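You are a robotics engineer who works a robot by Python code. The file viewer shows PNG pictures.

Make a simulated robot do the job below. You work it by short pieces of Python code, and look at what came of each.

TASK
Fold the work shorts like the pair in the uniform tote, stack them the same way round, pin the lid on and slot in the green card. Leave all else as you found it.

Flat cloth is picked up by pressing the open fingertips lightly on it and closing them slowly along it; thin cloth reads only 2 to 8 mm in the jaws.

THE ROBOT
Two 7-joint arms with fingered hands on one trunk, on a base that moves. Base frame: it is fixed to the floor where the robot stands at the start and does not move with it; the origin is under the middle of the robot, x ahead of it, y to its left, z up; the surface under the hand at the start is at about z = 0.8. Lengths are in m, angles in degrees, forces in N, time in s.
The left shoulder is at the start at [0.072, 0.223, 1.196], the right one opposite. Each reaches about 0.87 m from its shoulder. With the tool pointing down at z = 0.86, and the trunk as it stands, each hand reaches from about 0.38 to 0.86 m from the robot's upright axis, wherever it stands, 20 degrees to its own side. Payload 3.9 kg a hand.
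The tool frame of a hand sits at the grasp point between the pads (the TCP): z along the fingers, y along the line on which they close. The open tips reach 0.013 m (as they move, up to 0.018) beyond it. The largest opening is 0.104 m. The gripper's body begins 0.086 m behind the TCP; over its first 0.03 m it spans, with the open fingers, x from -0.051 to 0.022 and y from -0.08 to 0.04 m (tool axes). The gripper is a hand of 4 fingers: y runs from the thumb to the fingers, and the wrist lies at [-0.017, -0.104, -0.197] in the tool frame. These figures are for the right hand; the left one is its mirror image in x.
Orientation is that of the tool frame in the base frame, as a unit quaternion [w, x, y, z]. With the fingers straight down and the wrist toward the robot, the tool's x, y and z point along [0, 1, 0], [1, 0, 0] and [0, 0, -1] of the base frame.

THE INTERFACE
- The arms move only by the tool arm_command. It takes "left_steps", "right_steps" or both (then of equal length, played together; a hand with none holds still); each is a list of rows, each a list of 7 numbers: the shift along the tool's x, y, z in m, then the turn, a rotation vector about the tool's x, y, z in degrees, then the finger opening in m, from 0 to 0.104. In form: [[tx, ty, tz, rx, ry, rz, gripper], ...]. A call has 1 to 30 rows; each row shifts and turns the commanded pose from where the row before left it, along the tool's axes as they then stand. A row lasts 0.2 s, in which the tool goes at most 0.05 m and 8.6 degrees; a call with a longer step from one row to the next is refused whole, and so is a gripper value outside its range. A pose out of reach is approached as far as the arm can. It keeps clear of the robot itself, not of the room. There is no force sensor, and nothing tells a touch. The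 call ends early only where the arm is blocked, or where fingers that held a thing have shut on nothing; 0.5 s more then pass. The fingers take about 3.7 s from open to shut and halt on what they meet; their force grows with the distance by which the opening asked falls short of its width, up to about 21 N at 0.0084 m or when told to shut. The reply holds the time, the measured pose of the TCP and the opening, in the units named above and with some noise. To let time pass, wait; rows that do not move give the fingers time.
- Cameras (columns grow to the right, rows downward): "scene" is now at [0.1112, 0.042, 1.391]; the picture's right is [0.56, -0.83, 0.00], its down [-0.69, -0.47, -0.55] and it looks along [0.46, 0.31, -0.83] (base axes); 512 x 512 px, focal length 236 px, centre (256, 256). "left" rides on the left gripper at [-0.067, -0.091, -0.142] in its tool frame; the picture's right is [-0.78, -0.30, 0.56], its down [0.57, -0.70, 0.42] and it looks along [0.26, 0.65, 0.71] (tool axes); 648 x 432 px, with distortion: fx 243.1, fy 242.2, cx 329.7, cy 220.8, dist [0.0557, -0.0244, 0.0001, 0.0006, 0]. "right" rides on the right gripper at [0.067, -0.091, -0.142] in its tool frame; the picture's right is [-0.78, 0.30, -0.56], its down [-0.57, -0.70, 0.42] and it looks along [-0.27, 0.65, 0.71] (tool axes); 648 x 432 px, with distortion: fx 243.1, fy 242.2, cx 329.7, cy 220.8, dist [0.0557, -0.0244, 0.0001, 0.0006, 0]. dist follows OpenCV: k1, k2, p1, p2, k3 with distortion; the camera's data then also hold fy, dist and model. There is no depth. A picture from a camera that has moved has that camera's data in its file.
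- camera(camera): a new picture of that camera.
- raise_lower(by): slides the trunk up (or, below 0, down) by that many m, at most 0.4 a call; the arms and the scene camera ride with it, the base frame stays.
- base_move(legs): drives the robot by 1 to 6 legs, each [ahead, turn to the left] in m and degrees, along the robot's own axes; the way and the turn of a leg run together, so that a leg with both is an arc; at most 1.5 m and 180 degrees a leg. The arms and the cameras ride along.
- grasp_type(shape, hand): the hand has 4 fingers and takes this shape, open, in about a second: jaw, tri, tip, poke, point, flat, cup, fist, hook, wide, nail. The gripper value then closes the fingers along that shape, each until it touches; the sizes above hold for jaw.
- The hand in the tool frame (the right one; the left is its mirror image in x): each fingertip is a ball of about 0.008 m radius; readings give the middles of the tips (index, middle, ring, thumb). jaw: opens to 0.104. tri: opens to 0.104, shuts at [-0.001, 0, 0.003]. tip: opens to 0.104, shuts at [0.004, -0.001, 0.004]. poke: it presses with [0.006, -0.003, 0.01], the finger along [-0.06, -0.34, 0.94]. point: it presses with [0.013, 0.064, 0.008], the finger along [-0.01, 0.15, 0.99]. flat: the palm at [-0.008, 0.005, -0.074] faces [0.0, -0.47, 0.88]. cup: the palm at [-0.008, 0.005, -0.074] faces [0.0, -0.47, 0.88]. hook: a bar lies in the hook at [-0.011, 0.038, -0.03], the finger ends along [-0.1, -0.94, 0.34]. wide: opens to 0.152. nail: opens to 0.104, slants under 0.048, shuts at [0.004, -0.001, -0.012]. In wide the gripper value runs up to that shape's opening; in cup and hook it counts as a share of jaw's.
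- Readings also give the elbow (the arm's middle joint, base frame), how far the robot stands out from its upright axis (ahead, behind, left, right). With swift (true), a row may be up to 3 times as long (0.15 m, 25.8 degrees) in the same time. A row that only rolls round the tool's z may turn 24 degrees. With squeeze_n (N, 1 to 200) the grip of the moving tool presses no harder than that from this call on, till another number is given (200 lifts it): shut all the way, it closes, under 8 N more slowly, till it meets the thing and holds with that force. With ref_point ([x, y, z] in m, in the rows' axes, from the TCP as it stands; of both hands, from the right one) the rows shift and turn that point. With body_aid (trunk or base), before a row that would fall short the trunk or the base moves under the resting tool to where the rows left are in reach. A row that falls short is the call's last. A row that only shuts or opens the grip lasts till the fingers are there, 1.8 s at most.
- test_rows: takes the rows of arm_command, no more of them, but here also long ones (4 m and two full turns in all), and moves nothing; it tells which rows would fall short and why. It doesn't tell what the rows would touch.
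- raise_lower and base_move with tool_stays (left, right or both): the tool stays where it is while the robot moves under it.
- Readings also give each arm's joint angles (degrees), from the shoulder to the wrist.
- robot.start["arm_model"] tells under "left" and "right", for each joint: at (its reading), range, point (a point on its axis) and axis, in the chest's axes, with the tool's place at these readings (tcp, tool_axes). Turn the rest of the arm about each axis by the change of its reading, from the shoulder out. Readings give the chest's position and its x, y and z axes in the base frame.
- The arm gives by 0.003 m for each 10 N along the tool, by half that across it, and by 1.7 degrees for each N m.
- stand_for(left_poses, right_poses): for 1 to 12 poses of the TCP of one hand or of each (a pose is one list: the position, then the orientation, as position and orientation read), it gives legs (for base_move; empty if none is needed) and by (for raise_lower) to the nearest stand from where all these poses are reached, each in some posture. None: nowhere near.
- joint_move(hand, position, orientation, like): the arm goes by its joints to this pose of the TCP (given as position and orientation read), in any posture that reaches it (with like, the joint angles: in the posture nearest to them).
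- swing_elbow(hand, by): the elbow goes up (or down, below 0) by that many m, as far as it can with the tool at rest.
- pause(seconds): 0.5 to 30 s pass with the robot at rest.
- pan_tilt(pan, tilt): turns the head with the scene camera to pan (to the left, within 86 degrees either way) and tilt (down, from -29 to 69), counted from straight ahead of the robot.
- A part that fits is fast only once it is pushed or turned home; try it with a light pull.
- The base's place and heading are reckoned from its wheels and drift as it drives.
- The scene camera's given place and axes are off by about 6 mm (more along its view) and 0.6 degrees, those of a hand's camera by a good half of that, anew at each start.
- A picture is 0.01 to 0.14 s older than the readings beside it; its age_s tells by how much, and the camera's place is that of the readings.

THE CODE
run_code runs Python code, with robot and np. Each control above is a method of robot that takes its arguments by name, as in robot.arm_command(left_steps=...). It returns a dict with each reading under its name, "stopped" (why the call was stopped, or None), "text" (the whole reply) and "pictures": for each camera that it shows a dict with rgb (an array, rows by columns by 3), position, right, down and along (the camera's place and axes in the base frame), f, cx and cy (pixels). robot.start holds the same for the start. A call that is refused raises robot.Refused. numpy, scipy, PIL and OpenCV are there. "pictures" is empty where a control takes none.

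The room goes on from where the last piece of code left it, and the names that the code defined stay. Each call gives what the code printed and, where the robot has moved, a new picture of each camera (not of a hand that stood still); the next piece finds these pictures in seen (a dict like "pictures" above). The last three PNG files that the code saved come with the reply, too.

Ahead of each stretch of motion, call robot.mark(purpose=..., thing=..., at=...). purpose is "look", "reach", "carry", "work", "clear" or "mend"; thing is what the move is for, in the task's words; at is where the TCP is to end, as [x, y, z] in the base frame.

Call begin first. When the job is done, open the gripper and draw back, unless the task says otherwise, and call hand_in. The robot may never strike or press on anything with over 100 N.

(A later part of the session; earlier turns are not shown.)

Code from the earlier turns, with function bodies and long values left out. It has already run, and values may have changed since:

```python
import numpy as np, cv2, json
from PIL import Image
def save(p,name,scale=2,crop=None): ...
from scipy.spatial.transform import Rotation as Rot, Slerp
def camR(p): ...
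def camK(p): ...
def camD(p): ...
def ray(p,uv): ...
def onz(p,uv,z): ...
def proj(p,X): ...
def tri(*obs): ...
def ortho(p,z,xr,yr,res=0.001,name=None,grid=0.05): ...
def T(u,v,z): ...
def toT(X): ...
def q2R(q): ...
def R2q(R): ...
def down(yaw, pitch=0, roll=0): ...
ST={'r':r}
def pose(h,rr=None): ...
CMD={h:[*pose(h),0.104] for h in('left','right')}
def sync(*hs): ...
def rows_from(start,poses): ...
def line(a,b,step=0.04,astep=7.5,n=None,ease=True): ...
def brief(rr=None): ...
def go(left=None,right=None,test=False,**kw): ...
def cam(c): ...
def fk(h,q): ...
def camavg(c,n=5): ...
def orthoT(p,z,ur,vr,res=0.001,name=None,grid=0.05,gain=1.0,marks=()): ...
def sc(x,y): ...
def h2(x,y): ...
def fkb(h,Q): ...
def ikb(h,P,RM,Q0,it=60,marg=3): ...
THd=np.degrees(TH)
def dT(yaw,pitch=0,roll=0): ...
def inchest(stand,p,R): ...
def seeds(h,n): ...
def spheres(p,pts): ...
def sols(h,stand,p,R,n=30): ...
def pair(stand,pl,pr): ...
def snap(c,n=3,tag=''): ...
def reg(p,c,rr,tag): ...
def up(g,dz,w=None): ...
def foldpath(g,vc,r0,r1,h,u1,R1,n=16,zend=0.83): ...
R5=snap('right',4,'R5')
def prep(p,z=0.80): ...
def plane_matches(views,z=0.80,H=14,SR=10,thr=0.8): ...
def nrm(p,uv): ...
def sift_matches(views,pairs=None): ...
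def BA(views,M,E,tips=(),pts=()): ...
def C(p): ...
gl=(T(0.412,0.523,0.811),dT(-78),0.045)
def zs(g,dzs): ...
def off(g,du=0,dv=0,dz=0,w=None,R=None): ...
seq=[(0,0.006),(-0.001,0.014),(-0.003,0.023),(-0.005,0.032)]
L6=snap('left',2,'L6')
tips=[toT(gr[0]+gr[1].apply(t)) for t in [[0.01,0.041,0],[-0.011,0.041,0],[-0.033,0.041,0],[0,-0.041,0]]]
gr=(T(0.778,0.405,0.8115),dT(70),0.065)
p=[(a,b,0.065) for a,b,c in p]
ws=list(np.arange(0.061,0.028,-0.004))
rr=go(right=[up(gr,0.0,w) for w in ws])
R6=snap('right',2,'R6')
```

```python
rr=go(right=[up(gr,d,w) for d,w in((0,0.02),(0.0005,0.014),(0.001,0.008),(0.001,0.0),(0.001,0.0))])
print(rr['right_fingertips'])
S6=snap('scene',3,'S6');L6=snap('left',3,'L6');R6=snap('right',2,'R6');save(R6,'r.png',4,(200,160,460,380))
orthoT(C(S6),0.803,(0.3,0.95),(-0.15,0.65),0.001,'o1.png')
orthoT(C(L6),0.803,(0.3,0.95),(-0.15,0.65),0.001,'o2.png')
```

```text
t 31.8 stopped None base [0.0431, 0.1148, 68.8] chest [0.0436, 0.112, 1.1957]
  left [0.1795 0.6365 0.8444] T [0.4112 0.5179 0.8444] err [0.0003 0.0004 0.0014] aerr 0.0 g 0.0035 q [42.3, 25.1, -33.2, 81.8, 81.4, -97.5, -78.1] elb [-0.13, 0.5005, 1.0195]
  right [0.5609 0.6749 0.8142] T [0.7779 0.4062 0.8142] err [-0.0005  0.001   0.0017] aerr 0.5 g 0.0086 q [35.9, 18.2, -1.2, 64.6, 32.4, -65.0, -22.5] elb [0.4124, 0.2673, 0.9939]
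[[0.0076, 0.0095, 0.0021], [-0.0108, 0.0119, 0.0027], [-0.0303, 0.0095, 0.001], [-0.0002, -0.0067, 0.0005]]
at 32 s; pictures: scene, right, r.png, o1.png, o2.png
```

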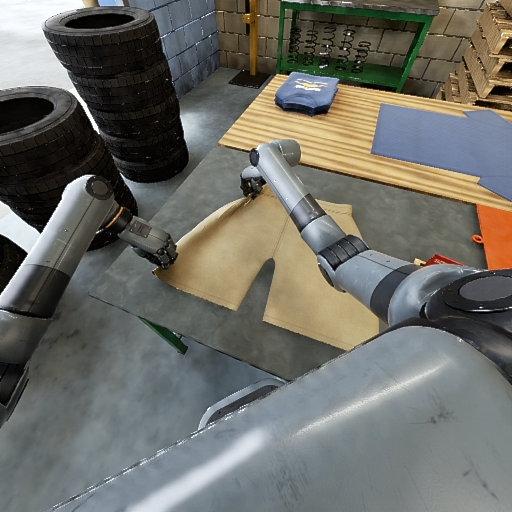

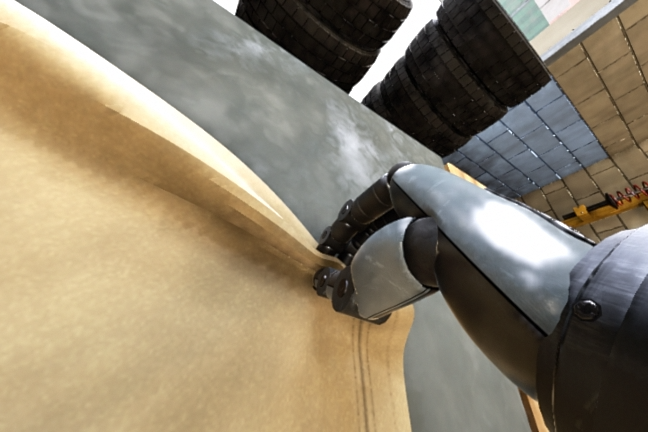

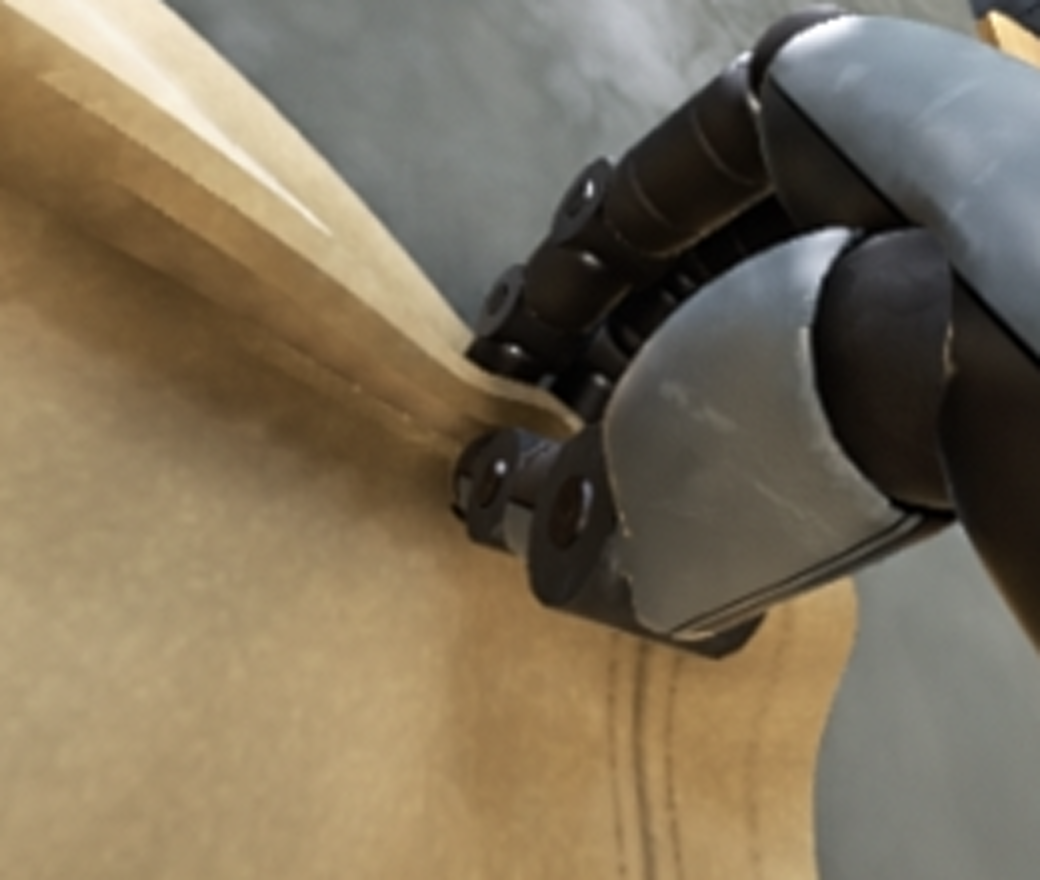

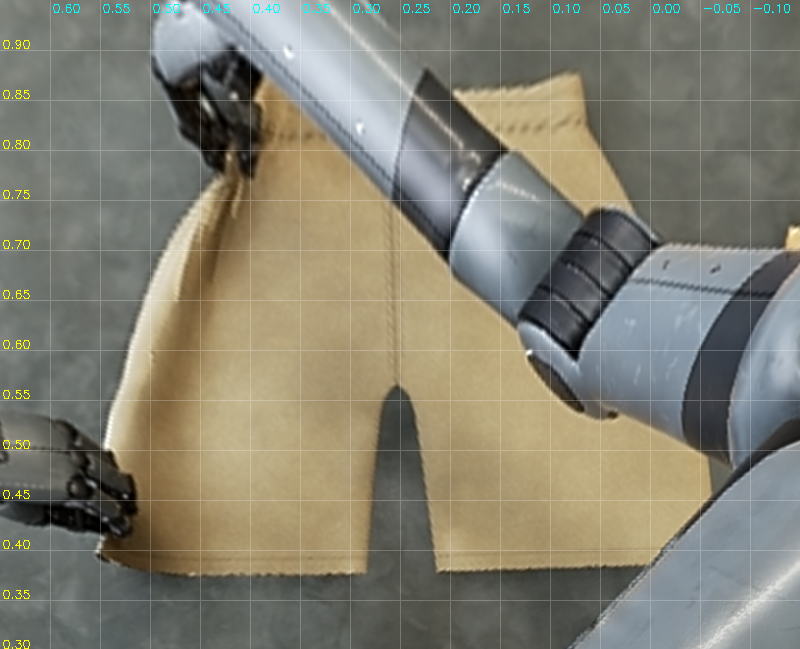

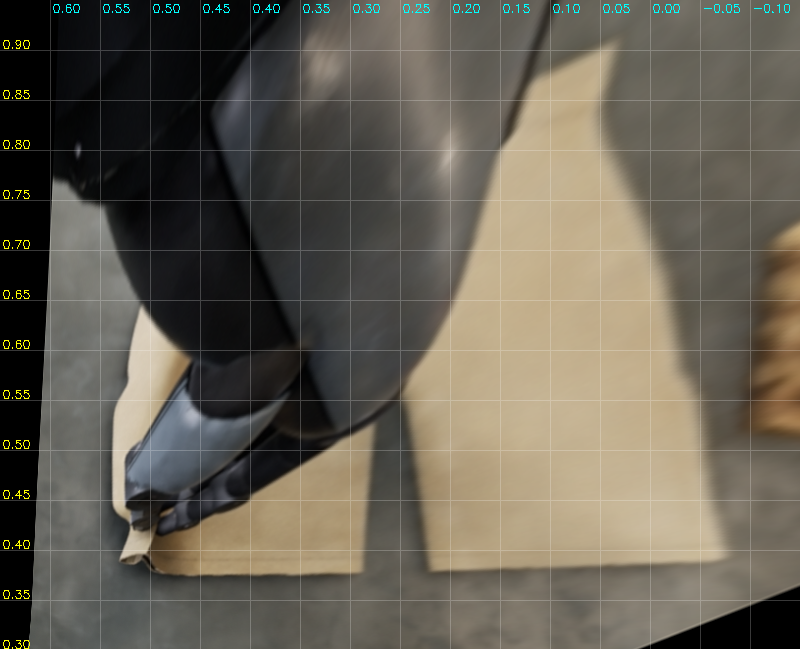

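```python
robot.mark(purpose='work',thing='fold the left leg of the work shorts over the right',at=T(0.425,-0.02,0.83).tolist())
def arc(c,r_,h,th,du=0.025):
    th=np.radians(th);dv=r_*np.cos(th);return T(c[0]-du*dv,c[1]+dv,0.814+h*np.sin(th))
cL=(0.418,0.249);cR=(0.782,0.258)
n=14;ts=[0.4*(i/n)+0.6*(3*(i/n)**2-2*(i/n)**3) for i in range(1,n+1)]
pl=[(arc(cL,0.27,0.22,8+87*t),dT(-78,-3*t),0) for t in ts]
pr=[(arc(cR,0.148,0.125,95*t),dT(70+6*t,18*t),0) for t in ts]
t=go(left=pl,right=pr,test=True)
if 'every row is in reach' in t['text']:
    rr=go(left=pl,right=pr)
    S7=snap('scene',3,'S7');L7=snap('left',3,'L7');R7=snap('right',3,'R7');save(S7,'s.png',3,(100,60,460,400))
```

```text
every row is in reach
left fingertips at the last pose, as now bent (base frame): [[0.299, 0.358, 1.03], [0.315, 0.368, 1.03], [0.327, 0.383, 1.034], [0.297, 0.375, 1.034]]
right fingertips at the last pose, as now bent (base frame): [[0.618, 0.537, 0.938], [0.637, 0.541, 0.939], [0.656, 0.541, 0.94], [0.628, 0.522, 0.935]]
t 35.5 stopped None base [0.0431, 0.1148, 68.8] chest [0.0437, 0.1132, 1.196]
  left [0.2998 0.3697 1.0345] T [0.4192 0.2254 1.0345] err [0.0006 0.0002 0.0013] aerr 0.6 g 0.0035 q [58.2, 15.0, -46.3, 117.4, 84.9, -92.6, -22.6] elb [-0.0476, 0.5155, 1.0679]
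  right [0.6277 0.5301 0.9398] T [0.7836 0.2468 0.9398] err [0.0006 0.0021 0.0013] aerr 0.2 g 0.005 q [14.5, 26.1, 22.8, 101.5, 56.3, -79.7, -35.4] elb [0.4366, 0.1434, 0.9562]
at 36 s; pictures: scene, right, left, s.png
```

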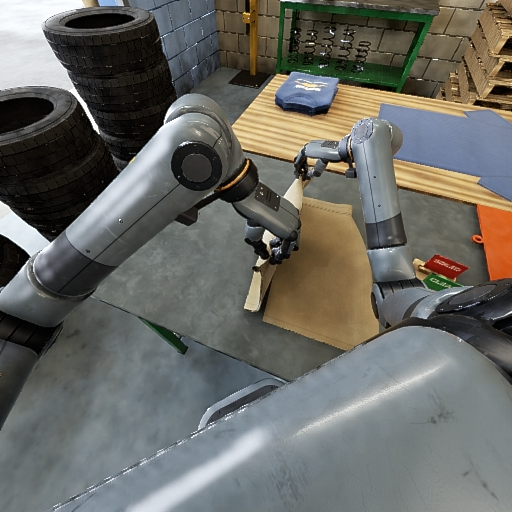

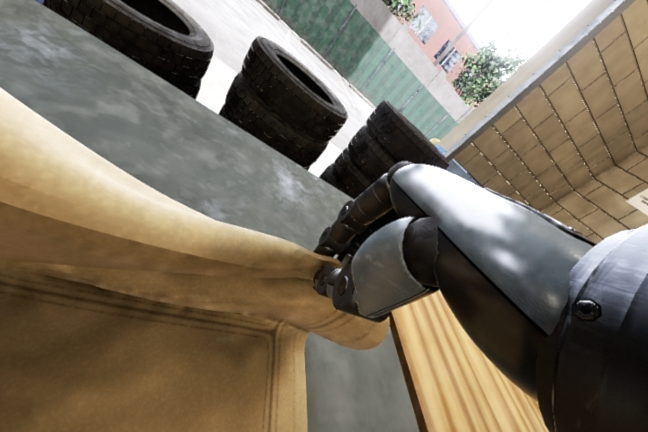

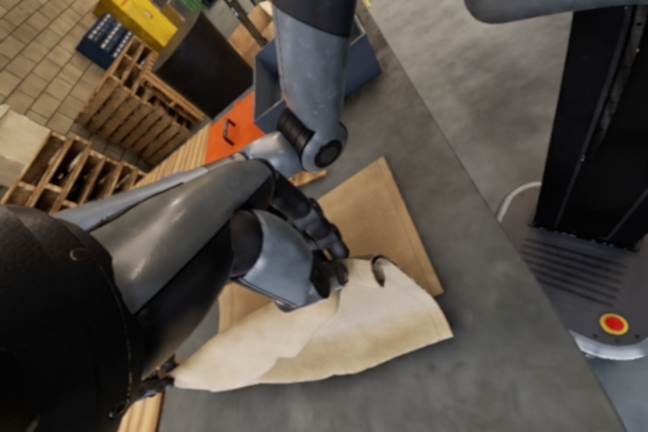

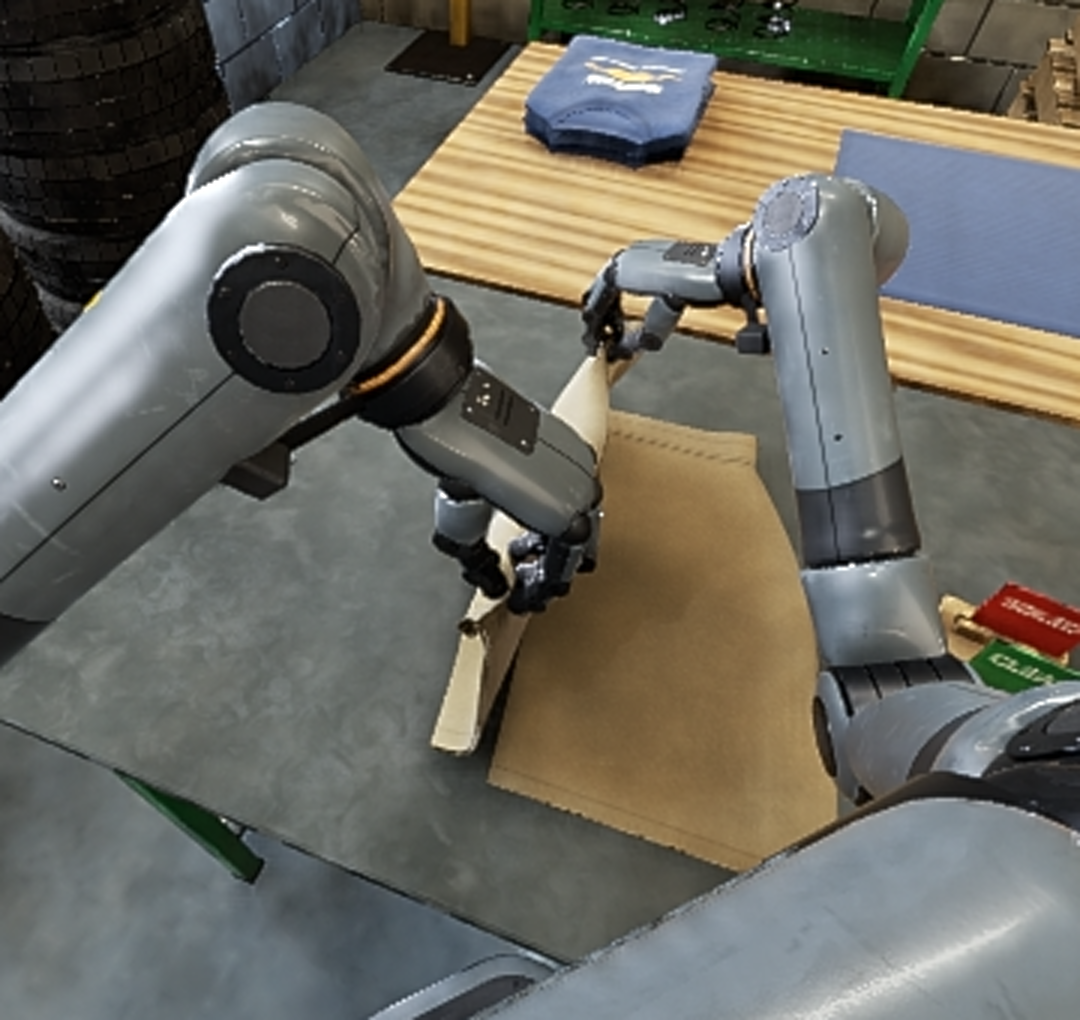

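```python
def second(n=14,yl=-78,pe=-15,pr_=35):
    ts=[0.4*(i/n)+0.6*(3*(i/n)**2-2*(i/n)**3) for i in range(1,n+1)]
    pl=[(arc(cL,0.265,0.22,95+77*t),dT(-78+(yl+78)*t,-3+(pe+3)*t),0) for t in ts]
    pr=[(arc(cR,0.145,0.125,95+68*t),dT(76+10*t,18+(pr_-18)*t),0) for t in ts]
    return pl,pr
pl,pr=second();t=go(left=pl,right=pr,test=True)
def curstand():
    c=toT(ST['r']['chest position']);return (c[0],c[1],ST['r']['robot x, y, heading'][2]-THd,c[2])
def track(h,stands,poses,q0=None):
    Q=np.array([q0 if q0 is not None else ST['r'][h+'_joint angles']],float);out=[]
    for st,g in zip(stands,poses):
        P,RM=inchest(st,g[0],g[1]);Q,e,pp,pts=ikb(h,P[None],RM[None],Q,it=15,marg=1)
        Rc=Rot.from_euler('z',st[2],degrees=True);sp,rad=spheres(pp,pts)
        out.append((Q[0].copy(),e[0],Rc.apply(pts[0,3])+[st[0],st[1],st[3]],Rc.apply(sp[0])+[st[0],st[1],st[3]],rad))
    return out
s0=curstand();print(s0)
for hd in(10,15,20,25):
    sts=[(s0[0],s0[1],a,s0[3]) for a in np.linspace(s0[2],hd,6)];sts+=[sts[-1]]*len(pl)
    a=track('left',sts,[CMD['left']]*6+pl);b=track('right',sts,[CMD['right']]*6+pr)
    print('hd',hd)
    for k in(5,12,19):
        D=(np.linalg.norm(a[k][3][:,None]-b[k][3][None],axis=2)-a[k][4][:,None]-b[k][4][None]).min()
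        print('  ',a[k][0].round(),'%.3f'%a[k][1],b[k][0].round(),'%.3f'%b[k][1],'relbow',b[k][2].round(2),'D %.3f'%D)
```

```text
left hand would fall short: row 9, 10, 11, 12, 13 (row 9: the arm would meet the other arm; short by 0.023 m and 1.0 degrees; no clear posture reaches the last pose from here; with body_aid the robot looks for a place from which the rows are in reach)
left fingertips at the last pose, as now bent (base frame): [[0.396, 0.14, 0.84], [0.413, 0.151, 0.84], [0.425, 0.165, 0.844], [0.395, 0.157, 0.847]]
right fingertips at the last pose, as now bent (base frame): [[0.668, 0.421, 0.853], [0.686, 0.427, 0.854], [0.706, 0.428, 0.854], [0.68, 0.409, 0.846]]
(np.float64(0.08399947850035083), np.float64(0.08756721767687436), np.float64(46.099999999999994), np.float64(1.196))
hd 10
   [  24.   26.  -12.  143.   77. -114.  -12.] 0.015 [ 52.   5. -11.  62.  56. -68. -44.] 0.000 relbow [ 0.44 -0.05  1.04] D 0.170
   [  32.   13.  -48.  133.   47. -106.   -1.] 0.000 [ 45.  11.  -2.  64.  69. -73. -61.] 0.000 relbow [ 0.43 -0.1   1.02] D 0.070
   [ 33.   7. -67. 111.  35. -90.  -0.] 0.000 [ 50.  14.   5.  40.  83. -78. -86.] 0.000 relbow [ 0.45 -0.11  1.04] D 0.041
hd 15
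   [  28.   31.  -19.  143.   79. -106.  -11.] 0.001 [ 46.   9.  -8.  70.  54. -70. -41.] 0.000 relbow [ 0.45 -0.05  1.02] D 0.174
   [ 42.  17. -53. 131.  56. -97.   3.] 0.000 [ 39.  14.   1.  71.  69. -74. -58.] 0.000 relbow [ 0.43 -0.1   1.  ] D 0.066
   [ 43.   7. -73. 109.  43. -84.   4.] 0.000 [ 41.  17.   9.  52.  82. -79. -81.] 0.000 relbow [ 0.44 -0.11  1.01] D 0.034
hd 20
   [ 38.  40. -28. 140.  85. -94. -11.] 0.000 [ 41.  13.  -4.  77.  53. -72. -39.] 0.000 relbow [ 0.45 -0.05  1.  ] D 0.175
   [ 52.  20. -59. 128.  62. -88.   5.] 0.000 [ 34.  17.   6.  78.  68. -76. -56.] 0.000 relbow [ 0.43 -0.1   0.99] D 0.063
   [ 52.   5. -78. 106.  50. -78.   6.] 0.000 [ 34.  20.  13.  61.  82. -80. -78.] 0.000 relbow [ 0.44 -0.11  0.99] D 0.031
hd 25
   [ 43.  35. -33. 136.  84. -94. -13.] 0.000 [ 36.  16.   0.  83.  53. -74. -38.] 0.000 relbow [ 0.45 -0.05  0.99] D 0.175
   [ 55.  15. -61. 124.  63. -88.   3.] 0.000 [ 28.  20.  11.  83.  69. -77. -55.] 0.000 relbow [ 0.44 -0.09  0.97] D 0.060
   [ 55.   1. -79. 102.  52. -77.   4.] 0.000 [ 28.  22.  18.  67.  82. -81. -76.] 0.000 relbow [ 0.44 -0.11  0.98] D 0.026
at 36 s; pictures: scene
```

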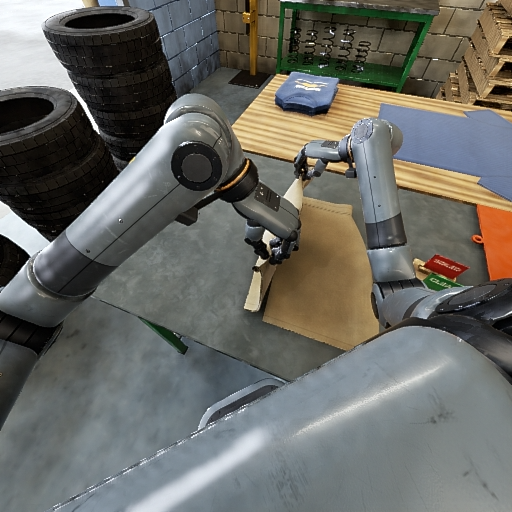

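```python
ST['r']=robot.base_move(legs=[[0,-27]],tool_stays='both');ST['stand']=2
brief();sync()
for kw in(dict(),dict(pe=-5),dict(pe=0,yl=-70)):
    pl,pr=second(**kw);t=go(left=pl,right=pr,test=True)
```

```text
t 40.7 stopped None base [0.0419, 0.1174, 41.4] chest [0.0436, 0.1129, 1.1957]
  left [0.3004 0.3686 1.0343] T [0.4194 0.2241 1.0343] err [ 0.0012 -0.0009  0.0011] aerr 0.4 g 0.0034 q [37.0, 40.2, -26.9, 140.4, 84.8, -94.5, -11.0] elb [-0.0057, 0.5706, 1.0399]
  right [0.6304 0.5244 0.937 ] T [0.7839 0.2405 0.937 ] err [ 0.0033 -0.0036 -0.0015] aerr 0.3 g 0.005 q [42.2, 11.5, -3.9, 75.4, 52.7, -72.2, -40.0] elb [0.434, 0.1244, 1.0058]
every row is in reach
left fingertips at the last pose, as now bent (base frame): [[0.396, 0.139, 0.838], [0.412, 0.149, 0.838], [0.424, 0.165, 0.842], [0.394, 0.156, 0.845]]
right fingertips at the last pose, as now bent (base frame): [[0.667, 0.422, 0.854], [0.685, 0.428, 0.856], [0.705, 0.429, 0.855], [0.679, 0.411, 0.847]]
every row is in reach
left fingertips at the last pose, as now bent (base frame): [[0.397, 0.138, 0.84], [0.413, 0.148, 0.84], [0.424, 0.164, 0.843], [0.394, 0.155, 0.844]]
right fingertips at the last pose, as now bent (base frame): [[0.667, 0.422, 0.854], [0.685, 0.428, 0.856], [0.705, 0.429, 0.855], [0.679, 0.411, 0.847]]
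every row is in reach
left fingertips at the last pose, as now bent (base frame): [[0.398, 0.138, 0.84], [0.413, 0.15, 0.84], [0.422, 0.168, 0.843], [0.393, 0.155, 0.843]]
right fingertips at the last pose, as now bent (base frame): [[0.667, 0.422, 0.854], [0.685, 0.428, 0.856], [0.705, 0.429, 0.855], [0.679, 0.411, 0.847]]
at 41 s; pictures: scene
```

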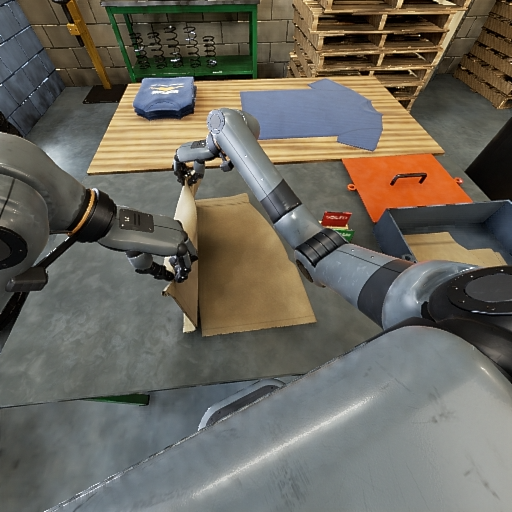

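```python
S8=snap('scene',3,'S8')
orthoT(C(S8),0.803,(0.3,0.95),(-0.25,0.45),0.001,'o1.png')
pl,pr=second(pe=-22);t=go(left=pl,right=pr,test=True)
if 'every row is in reach' not in t['text']: pl,pr=second()
rr=go(left=pl,right=pr)
S9=snap('scene',3,'S9');L9=snap('left',3,'L9');R9=snap('right',3,'R9');save(S9,'s.png',3,(100,100,420,400))
orthoT(C(S9),0.81,(0.3,0.95),(-0.25,0.45),0.001,'o2.png')
```

```text
left hand would fall short: row 12 (row 12: the arm would meet the other arm; short by 0.011 m and 1.0 degrees; the last pose is in reach with the trunk moved by 0.15 m; with body_aid the robot looks for a place from which the rows are in reach)
left fingertips at the last pose, as now bent (base frame): [[0.395, 0.14, 0.837], [0.411, 0.15, 0.837], [0.424, 0.165, 0.842], [0.394, 0.156, 0.846]]
right fingertips at the last pose, as now bent (base frame): [[0.667, 0.422, 0.854], [0.685, 0.428, 0.856], [0.705, 0.429, 0.855], [0.679, 0.411, 0.847]]
t 44.0 stopped None base [0.0419, 0.1174, 41.5] chest [0.0441, 0.1127, 1.1955]
  left [0.3983 0.1516 0.8437] T [ 0.426  -0.0138  0.8437] err [ 0.0014  0.0001 -0.0009] aerr 0.1 g 0.0033 q [52.2, 6.2, -77.6, 106.3, 49.2, -77.6, 6.9] elb [0.1502, 0.4598, 1.0205]
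  right [0.6785 0.4152 0.8515] T [0.7862 0.1212 0.8515] err [-0.0001  0.002   0.001 ] aerr 0.0 g 0.005 q [35.1, 19.4, 11.1, 59.7, 82.5, -79.1, -78.3] elb [0.4471, 0.0695, 0.994]
at 44 s; pictures: scene, right, left, o1.png, s.png, o2.png
```

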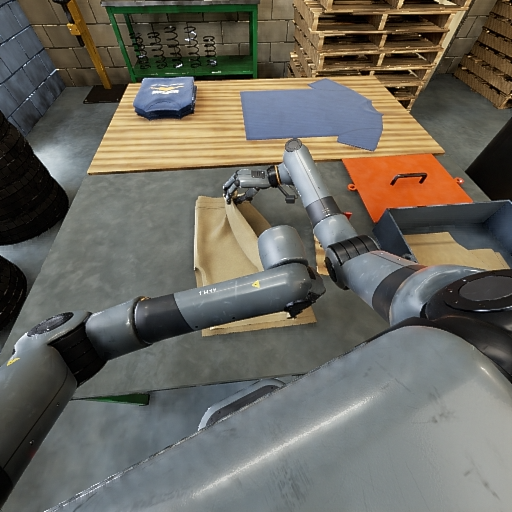

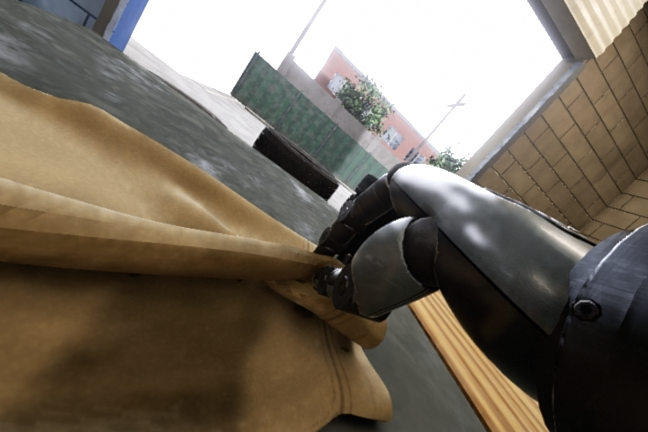

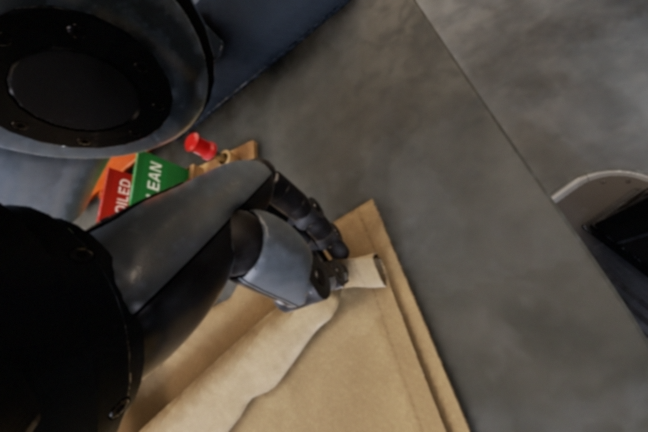

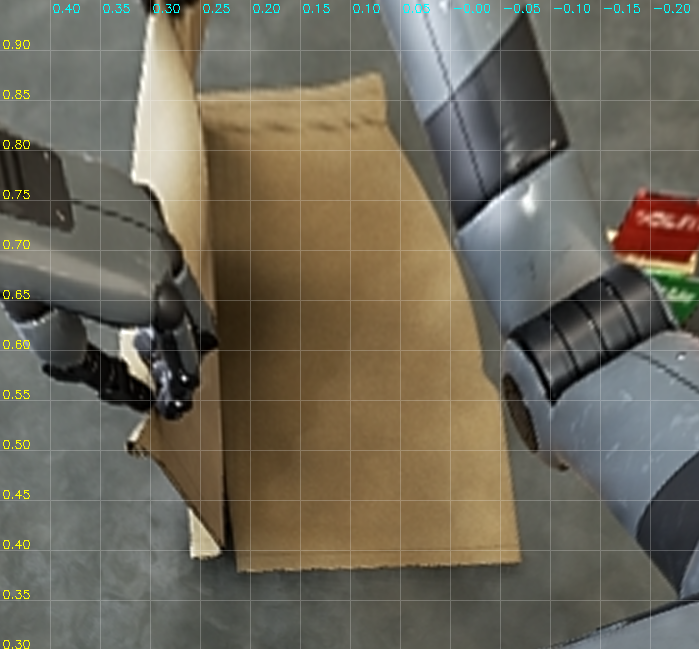

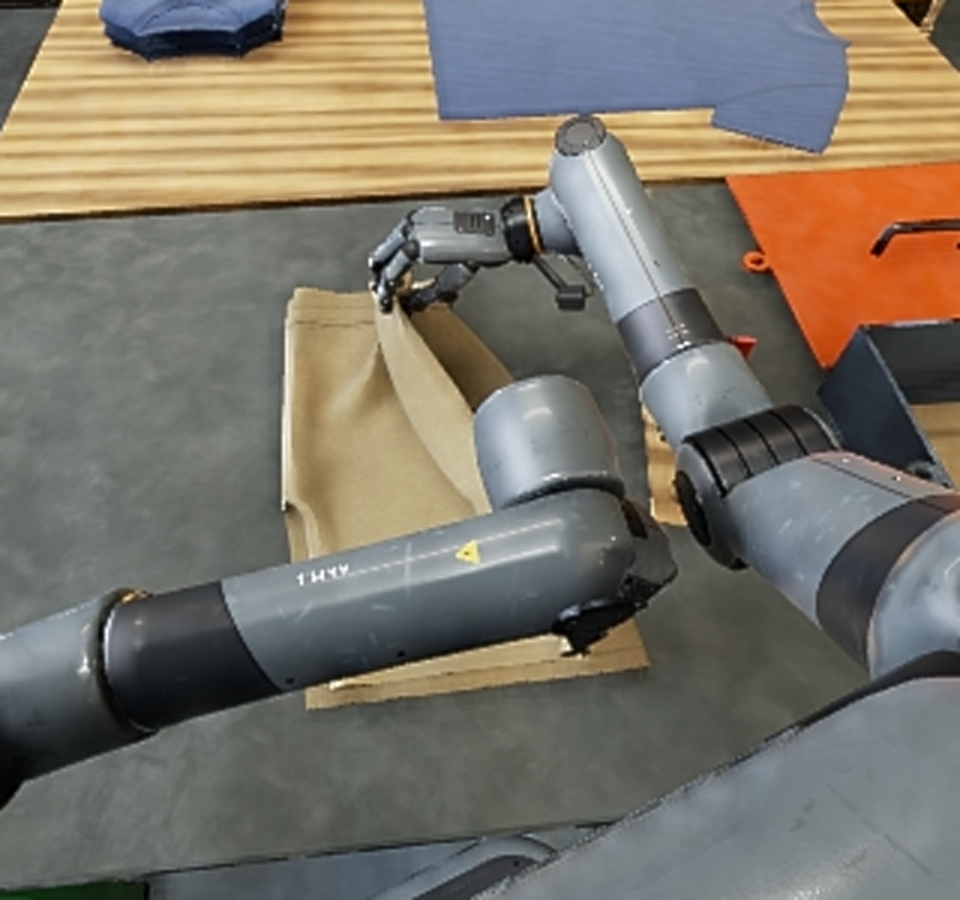

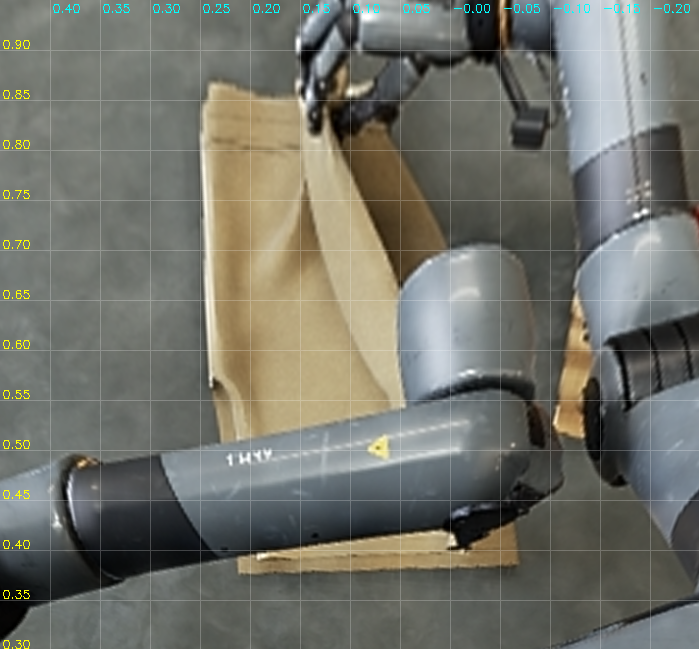

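```python
el=(T(0.418,-0.010,0.829),dT(-80,-15),0.0); er=(T(0.789,0.117,0.840),dT(86,40),0.0)
pl=line(CMD['left'],el,n=3);pr=line(CMD['right'],er,n=3)
for k in range(1,9):
    t=k/8
    pl.append(off(el,0,-0.012*t,0.004*t,0.045*t));pr.append(off(er,0,-0.02*t,0.004*t,0.04*t))
t=go(left=pl,right=pr,test=True)
if 'every row is in reach' in t['text']:
    rr=go(left=pl,right=pr)
    S9=snap('scene',3,'S9');L9=snap('left',3,'L9');R9=snap('right',3,'R9');save(S9,'s.png',3,(100,100,420,400))
```

```text
every row is in reach
left fingertips at the last pose, as now bent (base frame): [[0.393, 0.128, 0.827], [0.409, 0.138, 0.826], [0.422, 0.153, 0.831], [0.391, 0.145, 0.834]]
right fingertips at the last pose, as now bent (base frame): [[0.679, 0.403, 0.849], [0.697, 0.409, 0.85], [0.717, 0.409, 0.849], [0.691, 0.392, 0.841]]
t 46.8 stopped None base [0.0419, 0.1174, 41.5] chest [0.0433, 0.1135, 1.1963]
  left [0.3949 0.1405 0.8329] T [ 0.4185 -0.0228  0.8329] err [ 0.0008 -0.0005 -0.0001] aerr 0.3 g 0.0433 q [51.9, 5.0, -79.4, 104.9, 48.6, -76.2, 5.9] elb [0.1529, 0.4565, 1.0181]
  right [0.6888 0.3961 0.8433] T [0.7883 0.0996 0.8433] err [-0.0016  0.0021 -0.0007] aerr 0.1 g 0.0396 q [36.4, 20.9, 15.0, 52.1, 87.3, -81.8, -85.6] elb [0.4542, 0.0628, 1.004]
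at 47 s; pictures: scene, right, left, s.png
```

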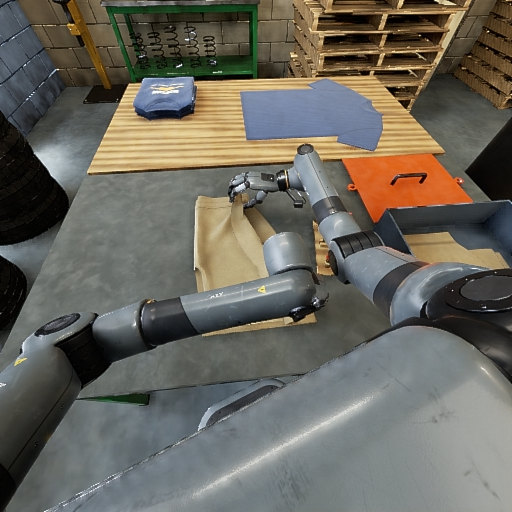

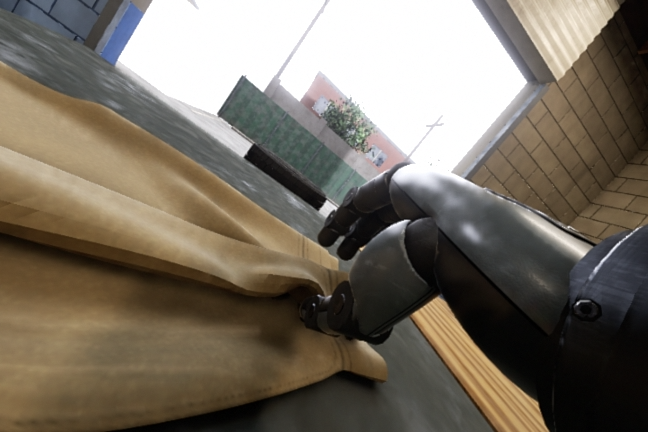

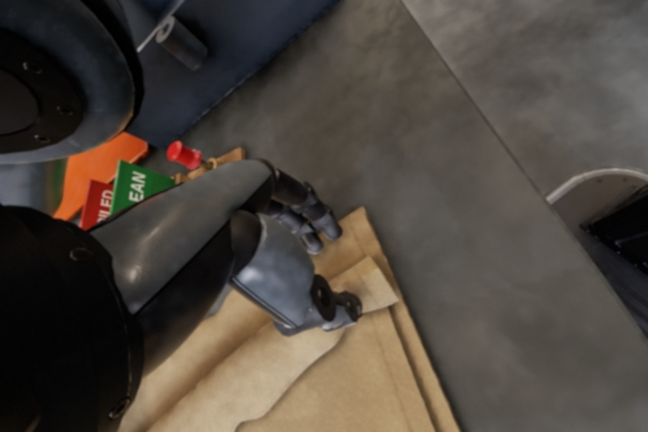

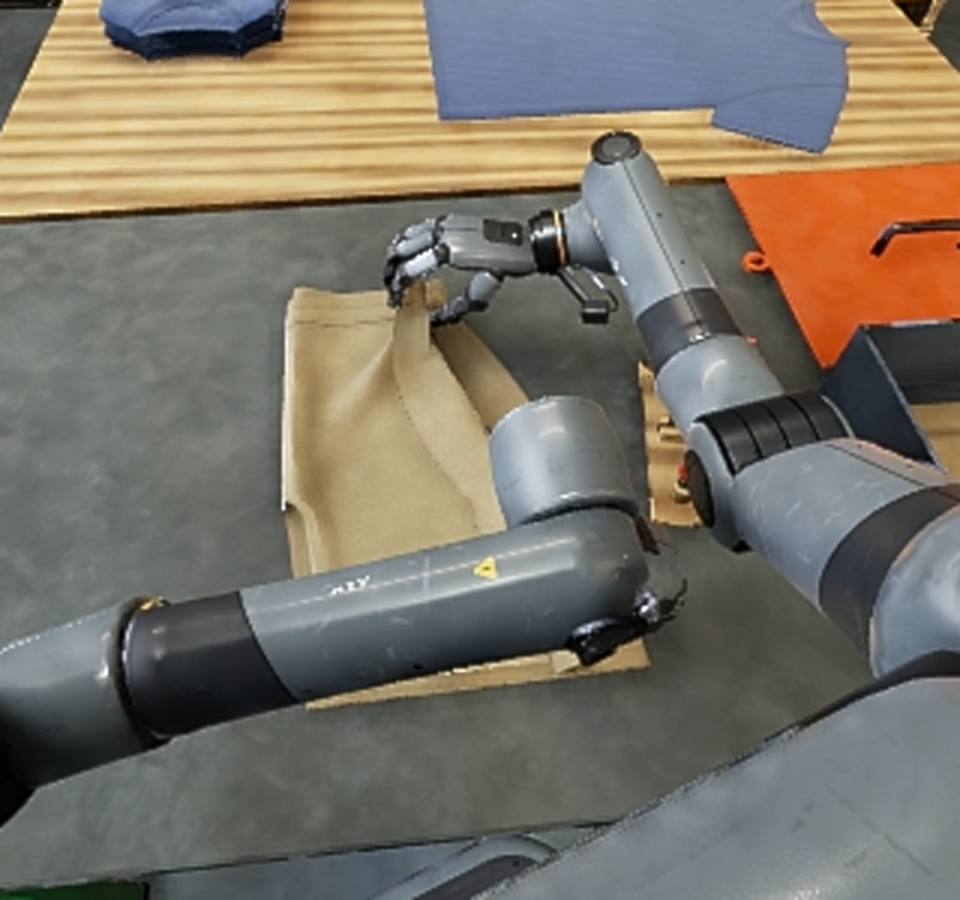

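```python
a=orthoT(C(S9),0.82,(0.33,0.92),(-0.15,0.3),0.0008)
b=orthoT(C(L9),0.82,(0.33,0.92),(-0.15,0.3),0.0008)
Image.fromarray(np.hstack([a,b])).save('o1.png')
save(np.clip(R9['rgb']*1.5,0,255).astype(np.uint8),'r.png',3,(0,40,430,432));save(L9,'l.png',3,(100,120,480,432))
for h in('left','right'):
    pp,RR=pose(h);print(h,toT(pp+RR.apply(ST['r'][h+'_fingertips'])))
```

```text
left [[ 0.4139 -0.0519  0.8219]
 [ 0.4341 -0.0475  0.8211]
 [ 0.4556 -0.0463  0.8256]
 [ 0.4133  0.0084  0.8382]]
right [[0.781  0.1245 0.8576]
 [0.8006 0.1228 0.8586]
 [0.8212 0.1191 0.8606]
 [0.786  0.0803 0.8224]]
at 47 s; pictures: o1.png, r.png, l.png
```

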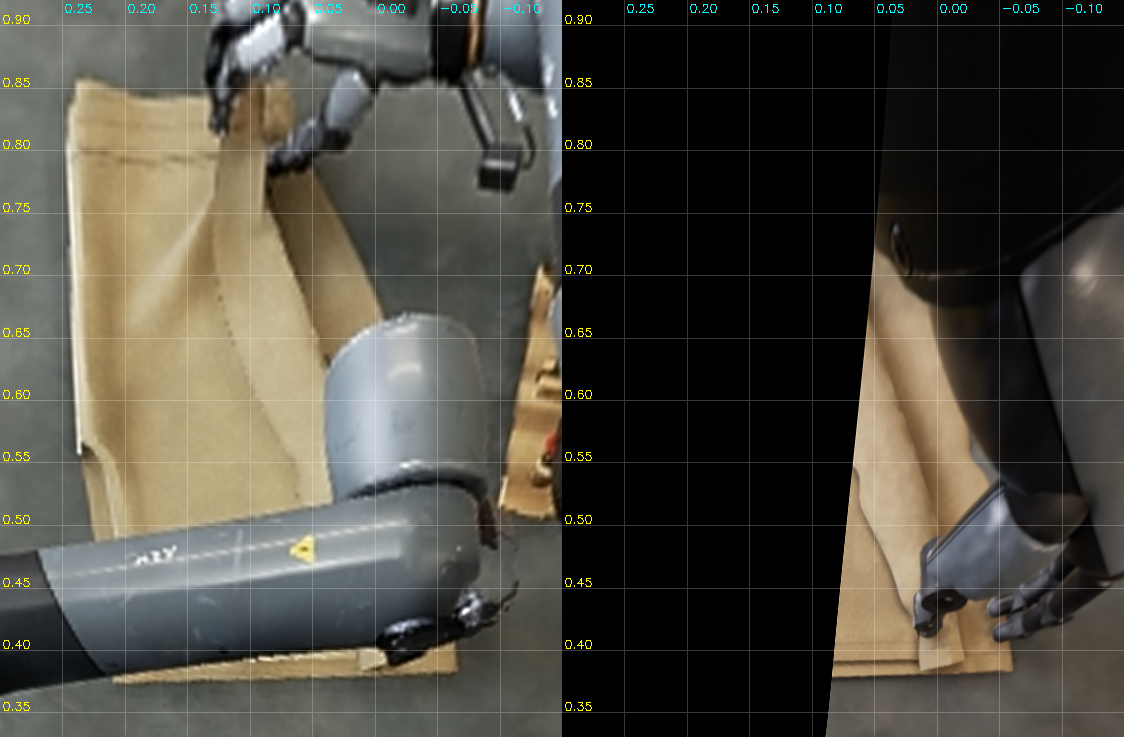

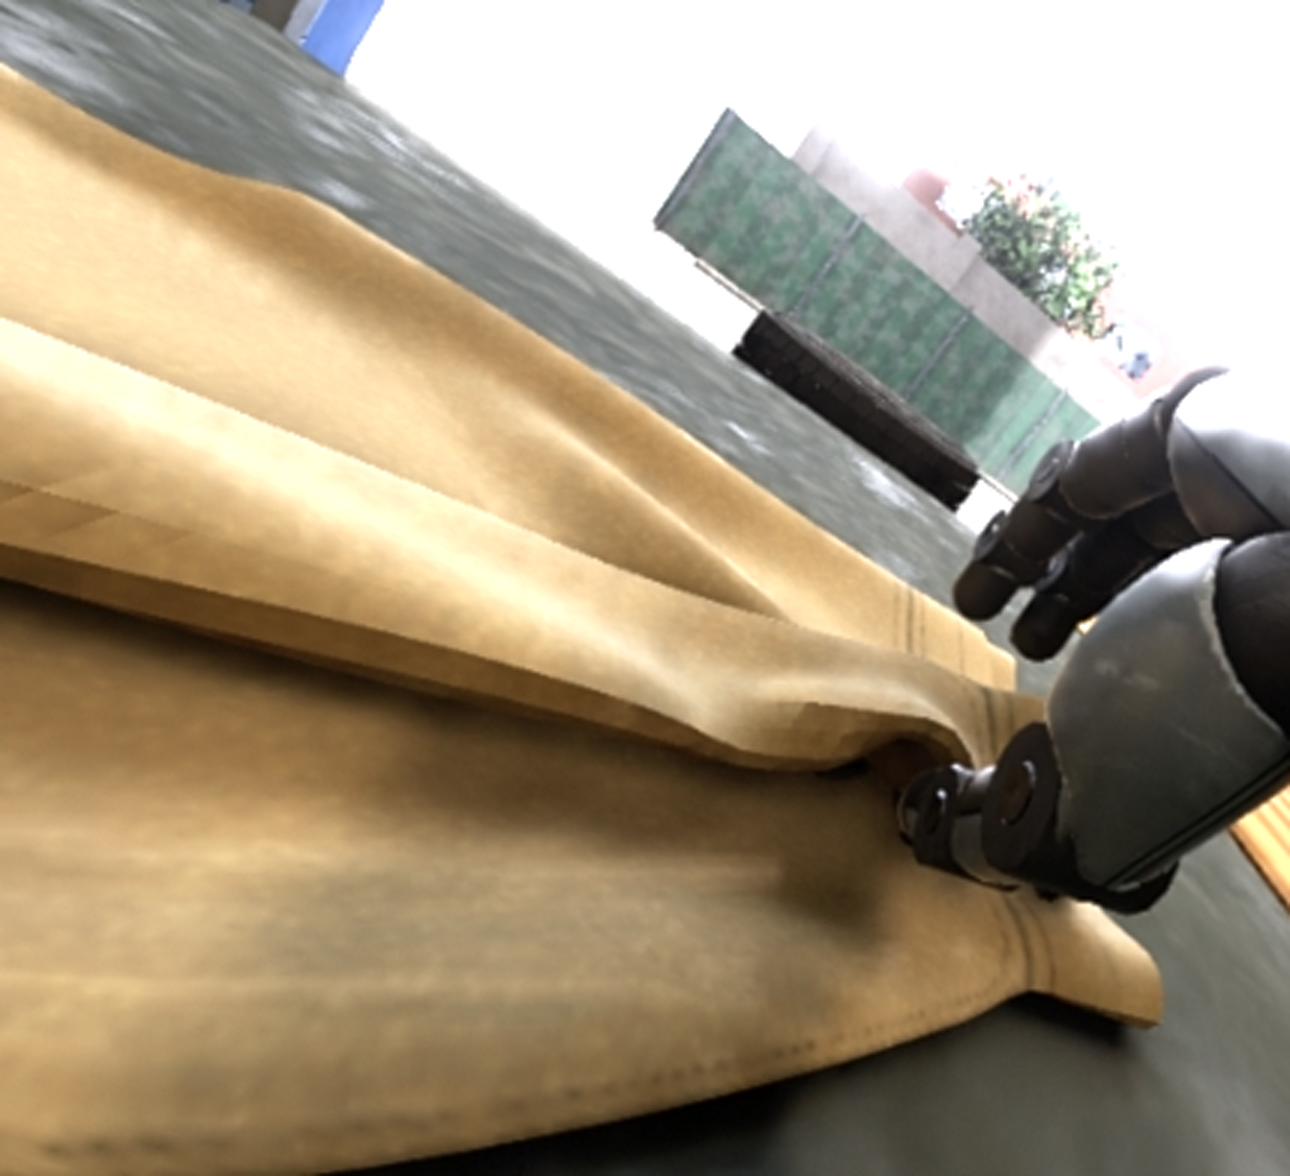

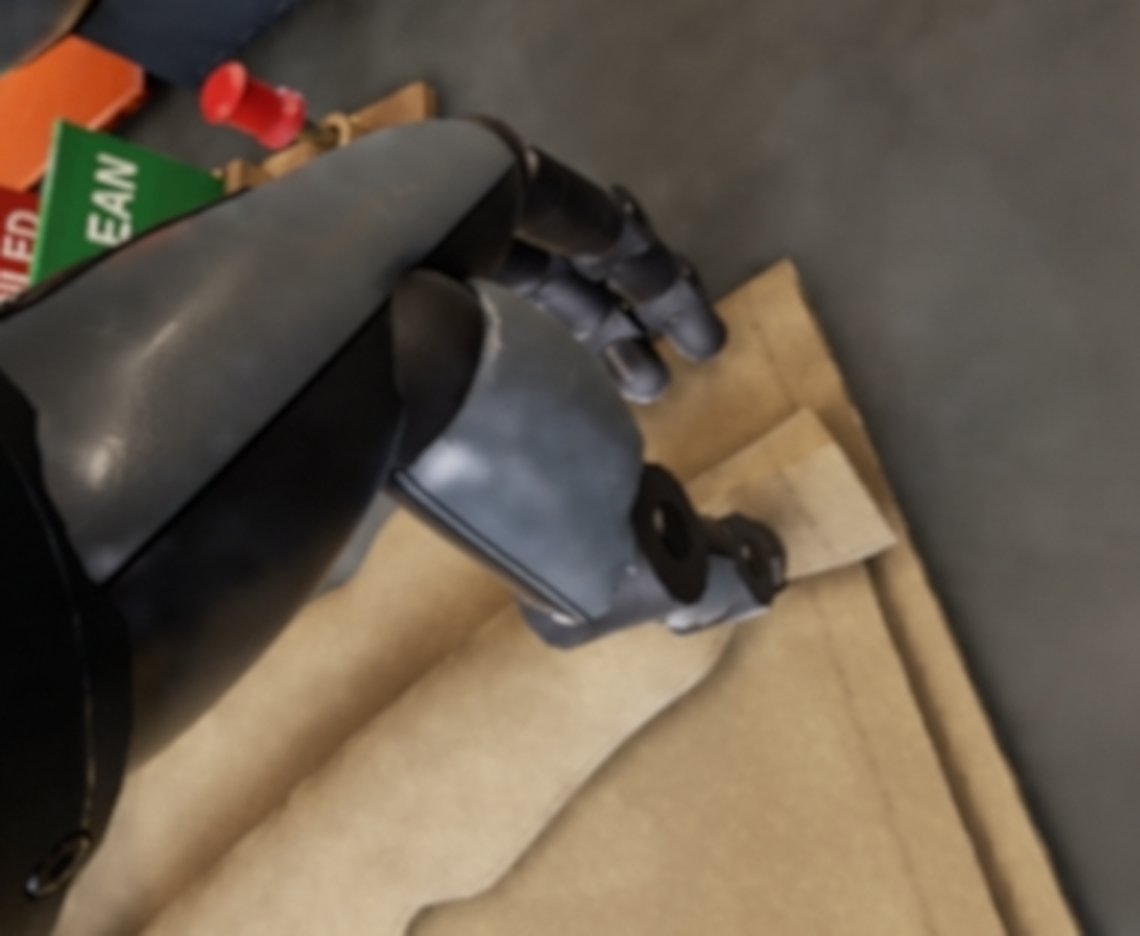

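```python
from scipy.interpolate import PchipInterpolator
def path(keys,ns):
    # smooth path through key poses; ns rows per segment
    ts=np.r_[0,np.cumsum(ns)];P=np.array([k[0] for k in keys]);R0=keys[0][1]
    rv=np.array([(k[1]*R0.inv()).as_rotvec() for k in keys]);g=np.array([k[2] for k in keys])
    f=PchipInterpolator(ts,np.c_[toT(P),rv,g]);out=[]
    for t in range(1,ts[-1]+1):
        x=f(t);out.append((T(*x[:3]),Rot.from_rotvec(x[3:6])*R0,float(np.clip(x[6],0,0.104))))
    return out
def maxstep(h,p):
    r_=np.array(rows_from(CMD[h],p));return np.linalg.norm(r_[:,:3],axis=1).max().round(3),np.linalg.norm(r_[:,3:6],axis=1).max().round(1)
Rk=dT(75,-22);wk=0.055
def rake(u,v,z,R=Rk,w=wk): return (T(u,v,z)-R.apply([-0.011,w/2+0.008,0.0037]),R,w)
hl=(T(0.52,0.33,0.93),dT(-15),0.07)
pl=path([CMD['left'],off(CMD['left'],0,0.01,0.04),hl],[3,13])
pr=path([CMD['right'],off(CMD['right'],0,-0.025,0.03,0.05),rake(0.64,0.13,0.865),rake(0.622,0.135,0.835)],[3,12,3])
print(maxstep('left',pl),maxstep('right',pr))
sw=[rake(0.622+0.035*t,0.135-0.15*t,0.818) for t in np.linspace(0,1,8)]
t=go(left=pl,right=pr+sw,test=True)
s0=curstand()
for o in track('right',[s0]*len(pr+sw),pr+sw)[::3]: print(o[0].round(),round(o[1],3),o[2].round(3))
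```

```text
(np.float64(0.046), np.float64(9.0)) (np.float64(0.02), np.float64(7.8))
every row is in reach
left fingertips at the last pose, as now bent (base frame): [[0.383, 0.498, 0.926], [0.381, 0.519, 0.926], [0.379, 0.54, 0.93], [0.322, 0.5, 0.927]]
right fingertips at the last pose, as now bent (base frame): [[0.593, 0.232, 0.821], [0.613, 0.234, 0.821], [0.633, 0.239, 0.825], [0.608, 0.182, 0.843]]
[ 36.  22.  16.  54.  88. -83. -84.] 0.0 [ 0.444 -0.125  1.002]
[ 33.  23.  16.  61.  87. -84. -79.] 0.0 [ 0.437 -0.135  0.997]
[ 25.  23.   8.  83.  75. -82. -60.] 0.0 [ 0.405 -0.15   0.972]
[ 22.  26.  -6. 100.  57. -88. -36.] 0.0 [ 0.393 -0.162  0.966]
[  24.   26.  -18.  107.   45. -100.  -20.] 0.0 [ 0.4   -0.154  0.97 ]
[  23.   25.  -23.  111.   41. -103.  -15.] 0.0 [ 0.394 -0.151  0.964]
[ 19.  25. -26. 109.  38. -98. -15.] 0.0 [ 0.376 -0.157  0.954]
[ 15.  31. -19. 111.  42. -98. -22.] 0.0 [ 0.364 -0.193  0.959]
[ 11.  35. -12. 111.  47. -97. -28.] 0.0 [ 0.353 -0.224  0.967]
at 47 s; pictures: scene
```

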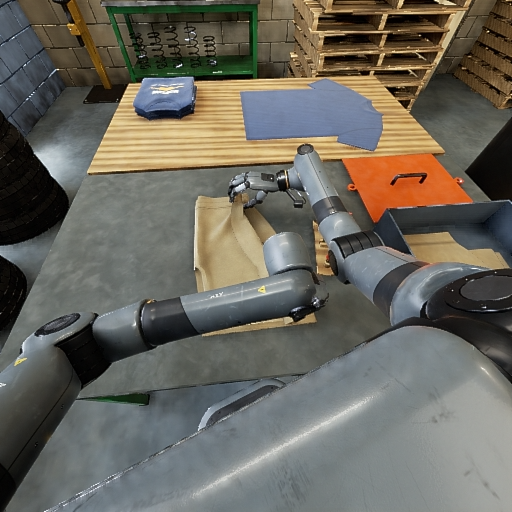

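```python
pl=path([CMD['left'],off(CMD['left'],0,0.01,0.04),hl],[3,15])
robot.mark(purpose='mend',thing='turned-back edge of the work shorts',at=pr[-1][0].tolist())
rr=go(left=pl,right=pr)
S10=snap('scene',3,'S10');L10=snap('left',3,'L10');R10=snap('right',3,'R10');save(S10,'s.png',3,(100,100,420,400))
a=orthoT(C(S10),0.815,(0.33,0.92),(-0.15,0.3),0.0008)
b=orthoT(C(L10),0.815,(0.33,0.92),(-0.15,0.3),0.0008)
c=orthoT(C(R10),0.815,(0.33,0.92),(-0.15,0.3),0.0008)
Image.fromarray(np.hstack([a,b,c])).save('o1.png')
```

```text
t 51.0 stopped None base [0.0419, 0.1174, 41.5] chest [0.0434, 0.1134, 1.1968]
  left [0.3493 0.5041 0.9303] T [0.5168 0.3303 0.9303] err [-0.0031 -0.001   0.0003] aerr 0.1 g 0.0693 q [23.7, 50.1, -38.3, 132.8, 38.1, -74.5, 31.5] elb [-0.0867, 0.5613, 1.027]
  right [0.5144 0.3332 0.8519] T [0.6031 0.1089 0.8519] err [-0.0006  0.0013  0.0002] aerr 0.3 g 0.0543 q [20.7, 25.0, -24.8, 110.7, 39.1, -100.3, -14.5] elb [0.412, 0.0058, 0.9562]
at 51 s; pictures: scene, right, left, s.png, o1.png
```

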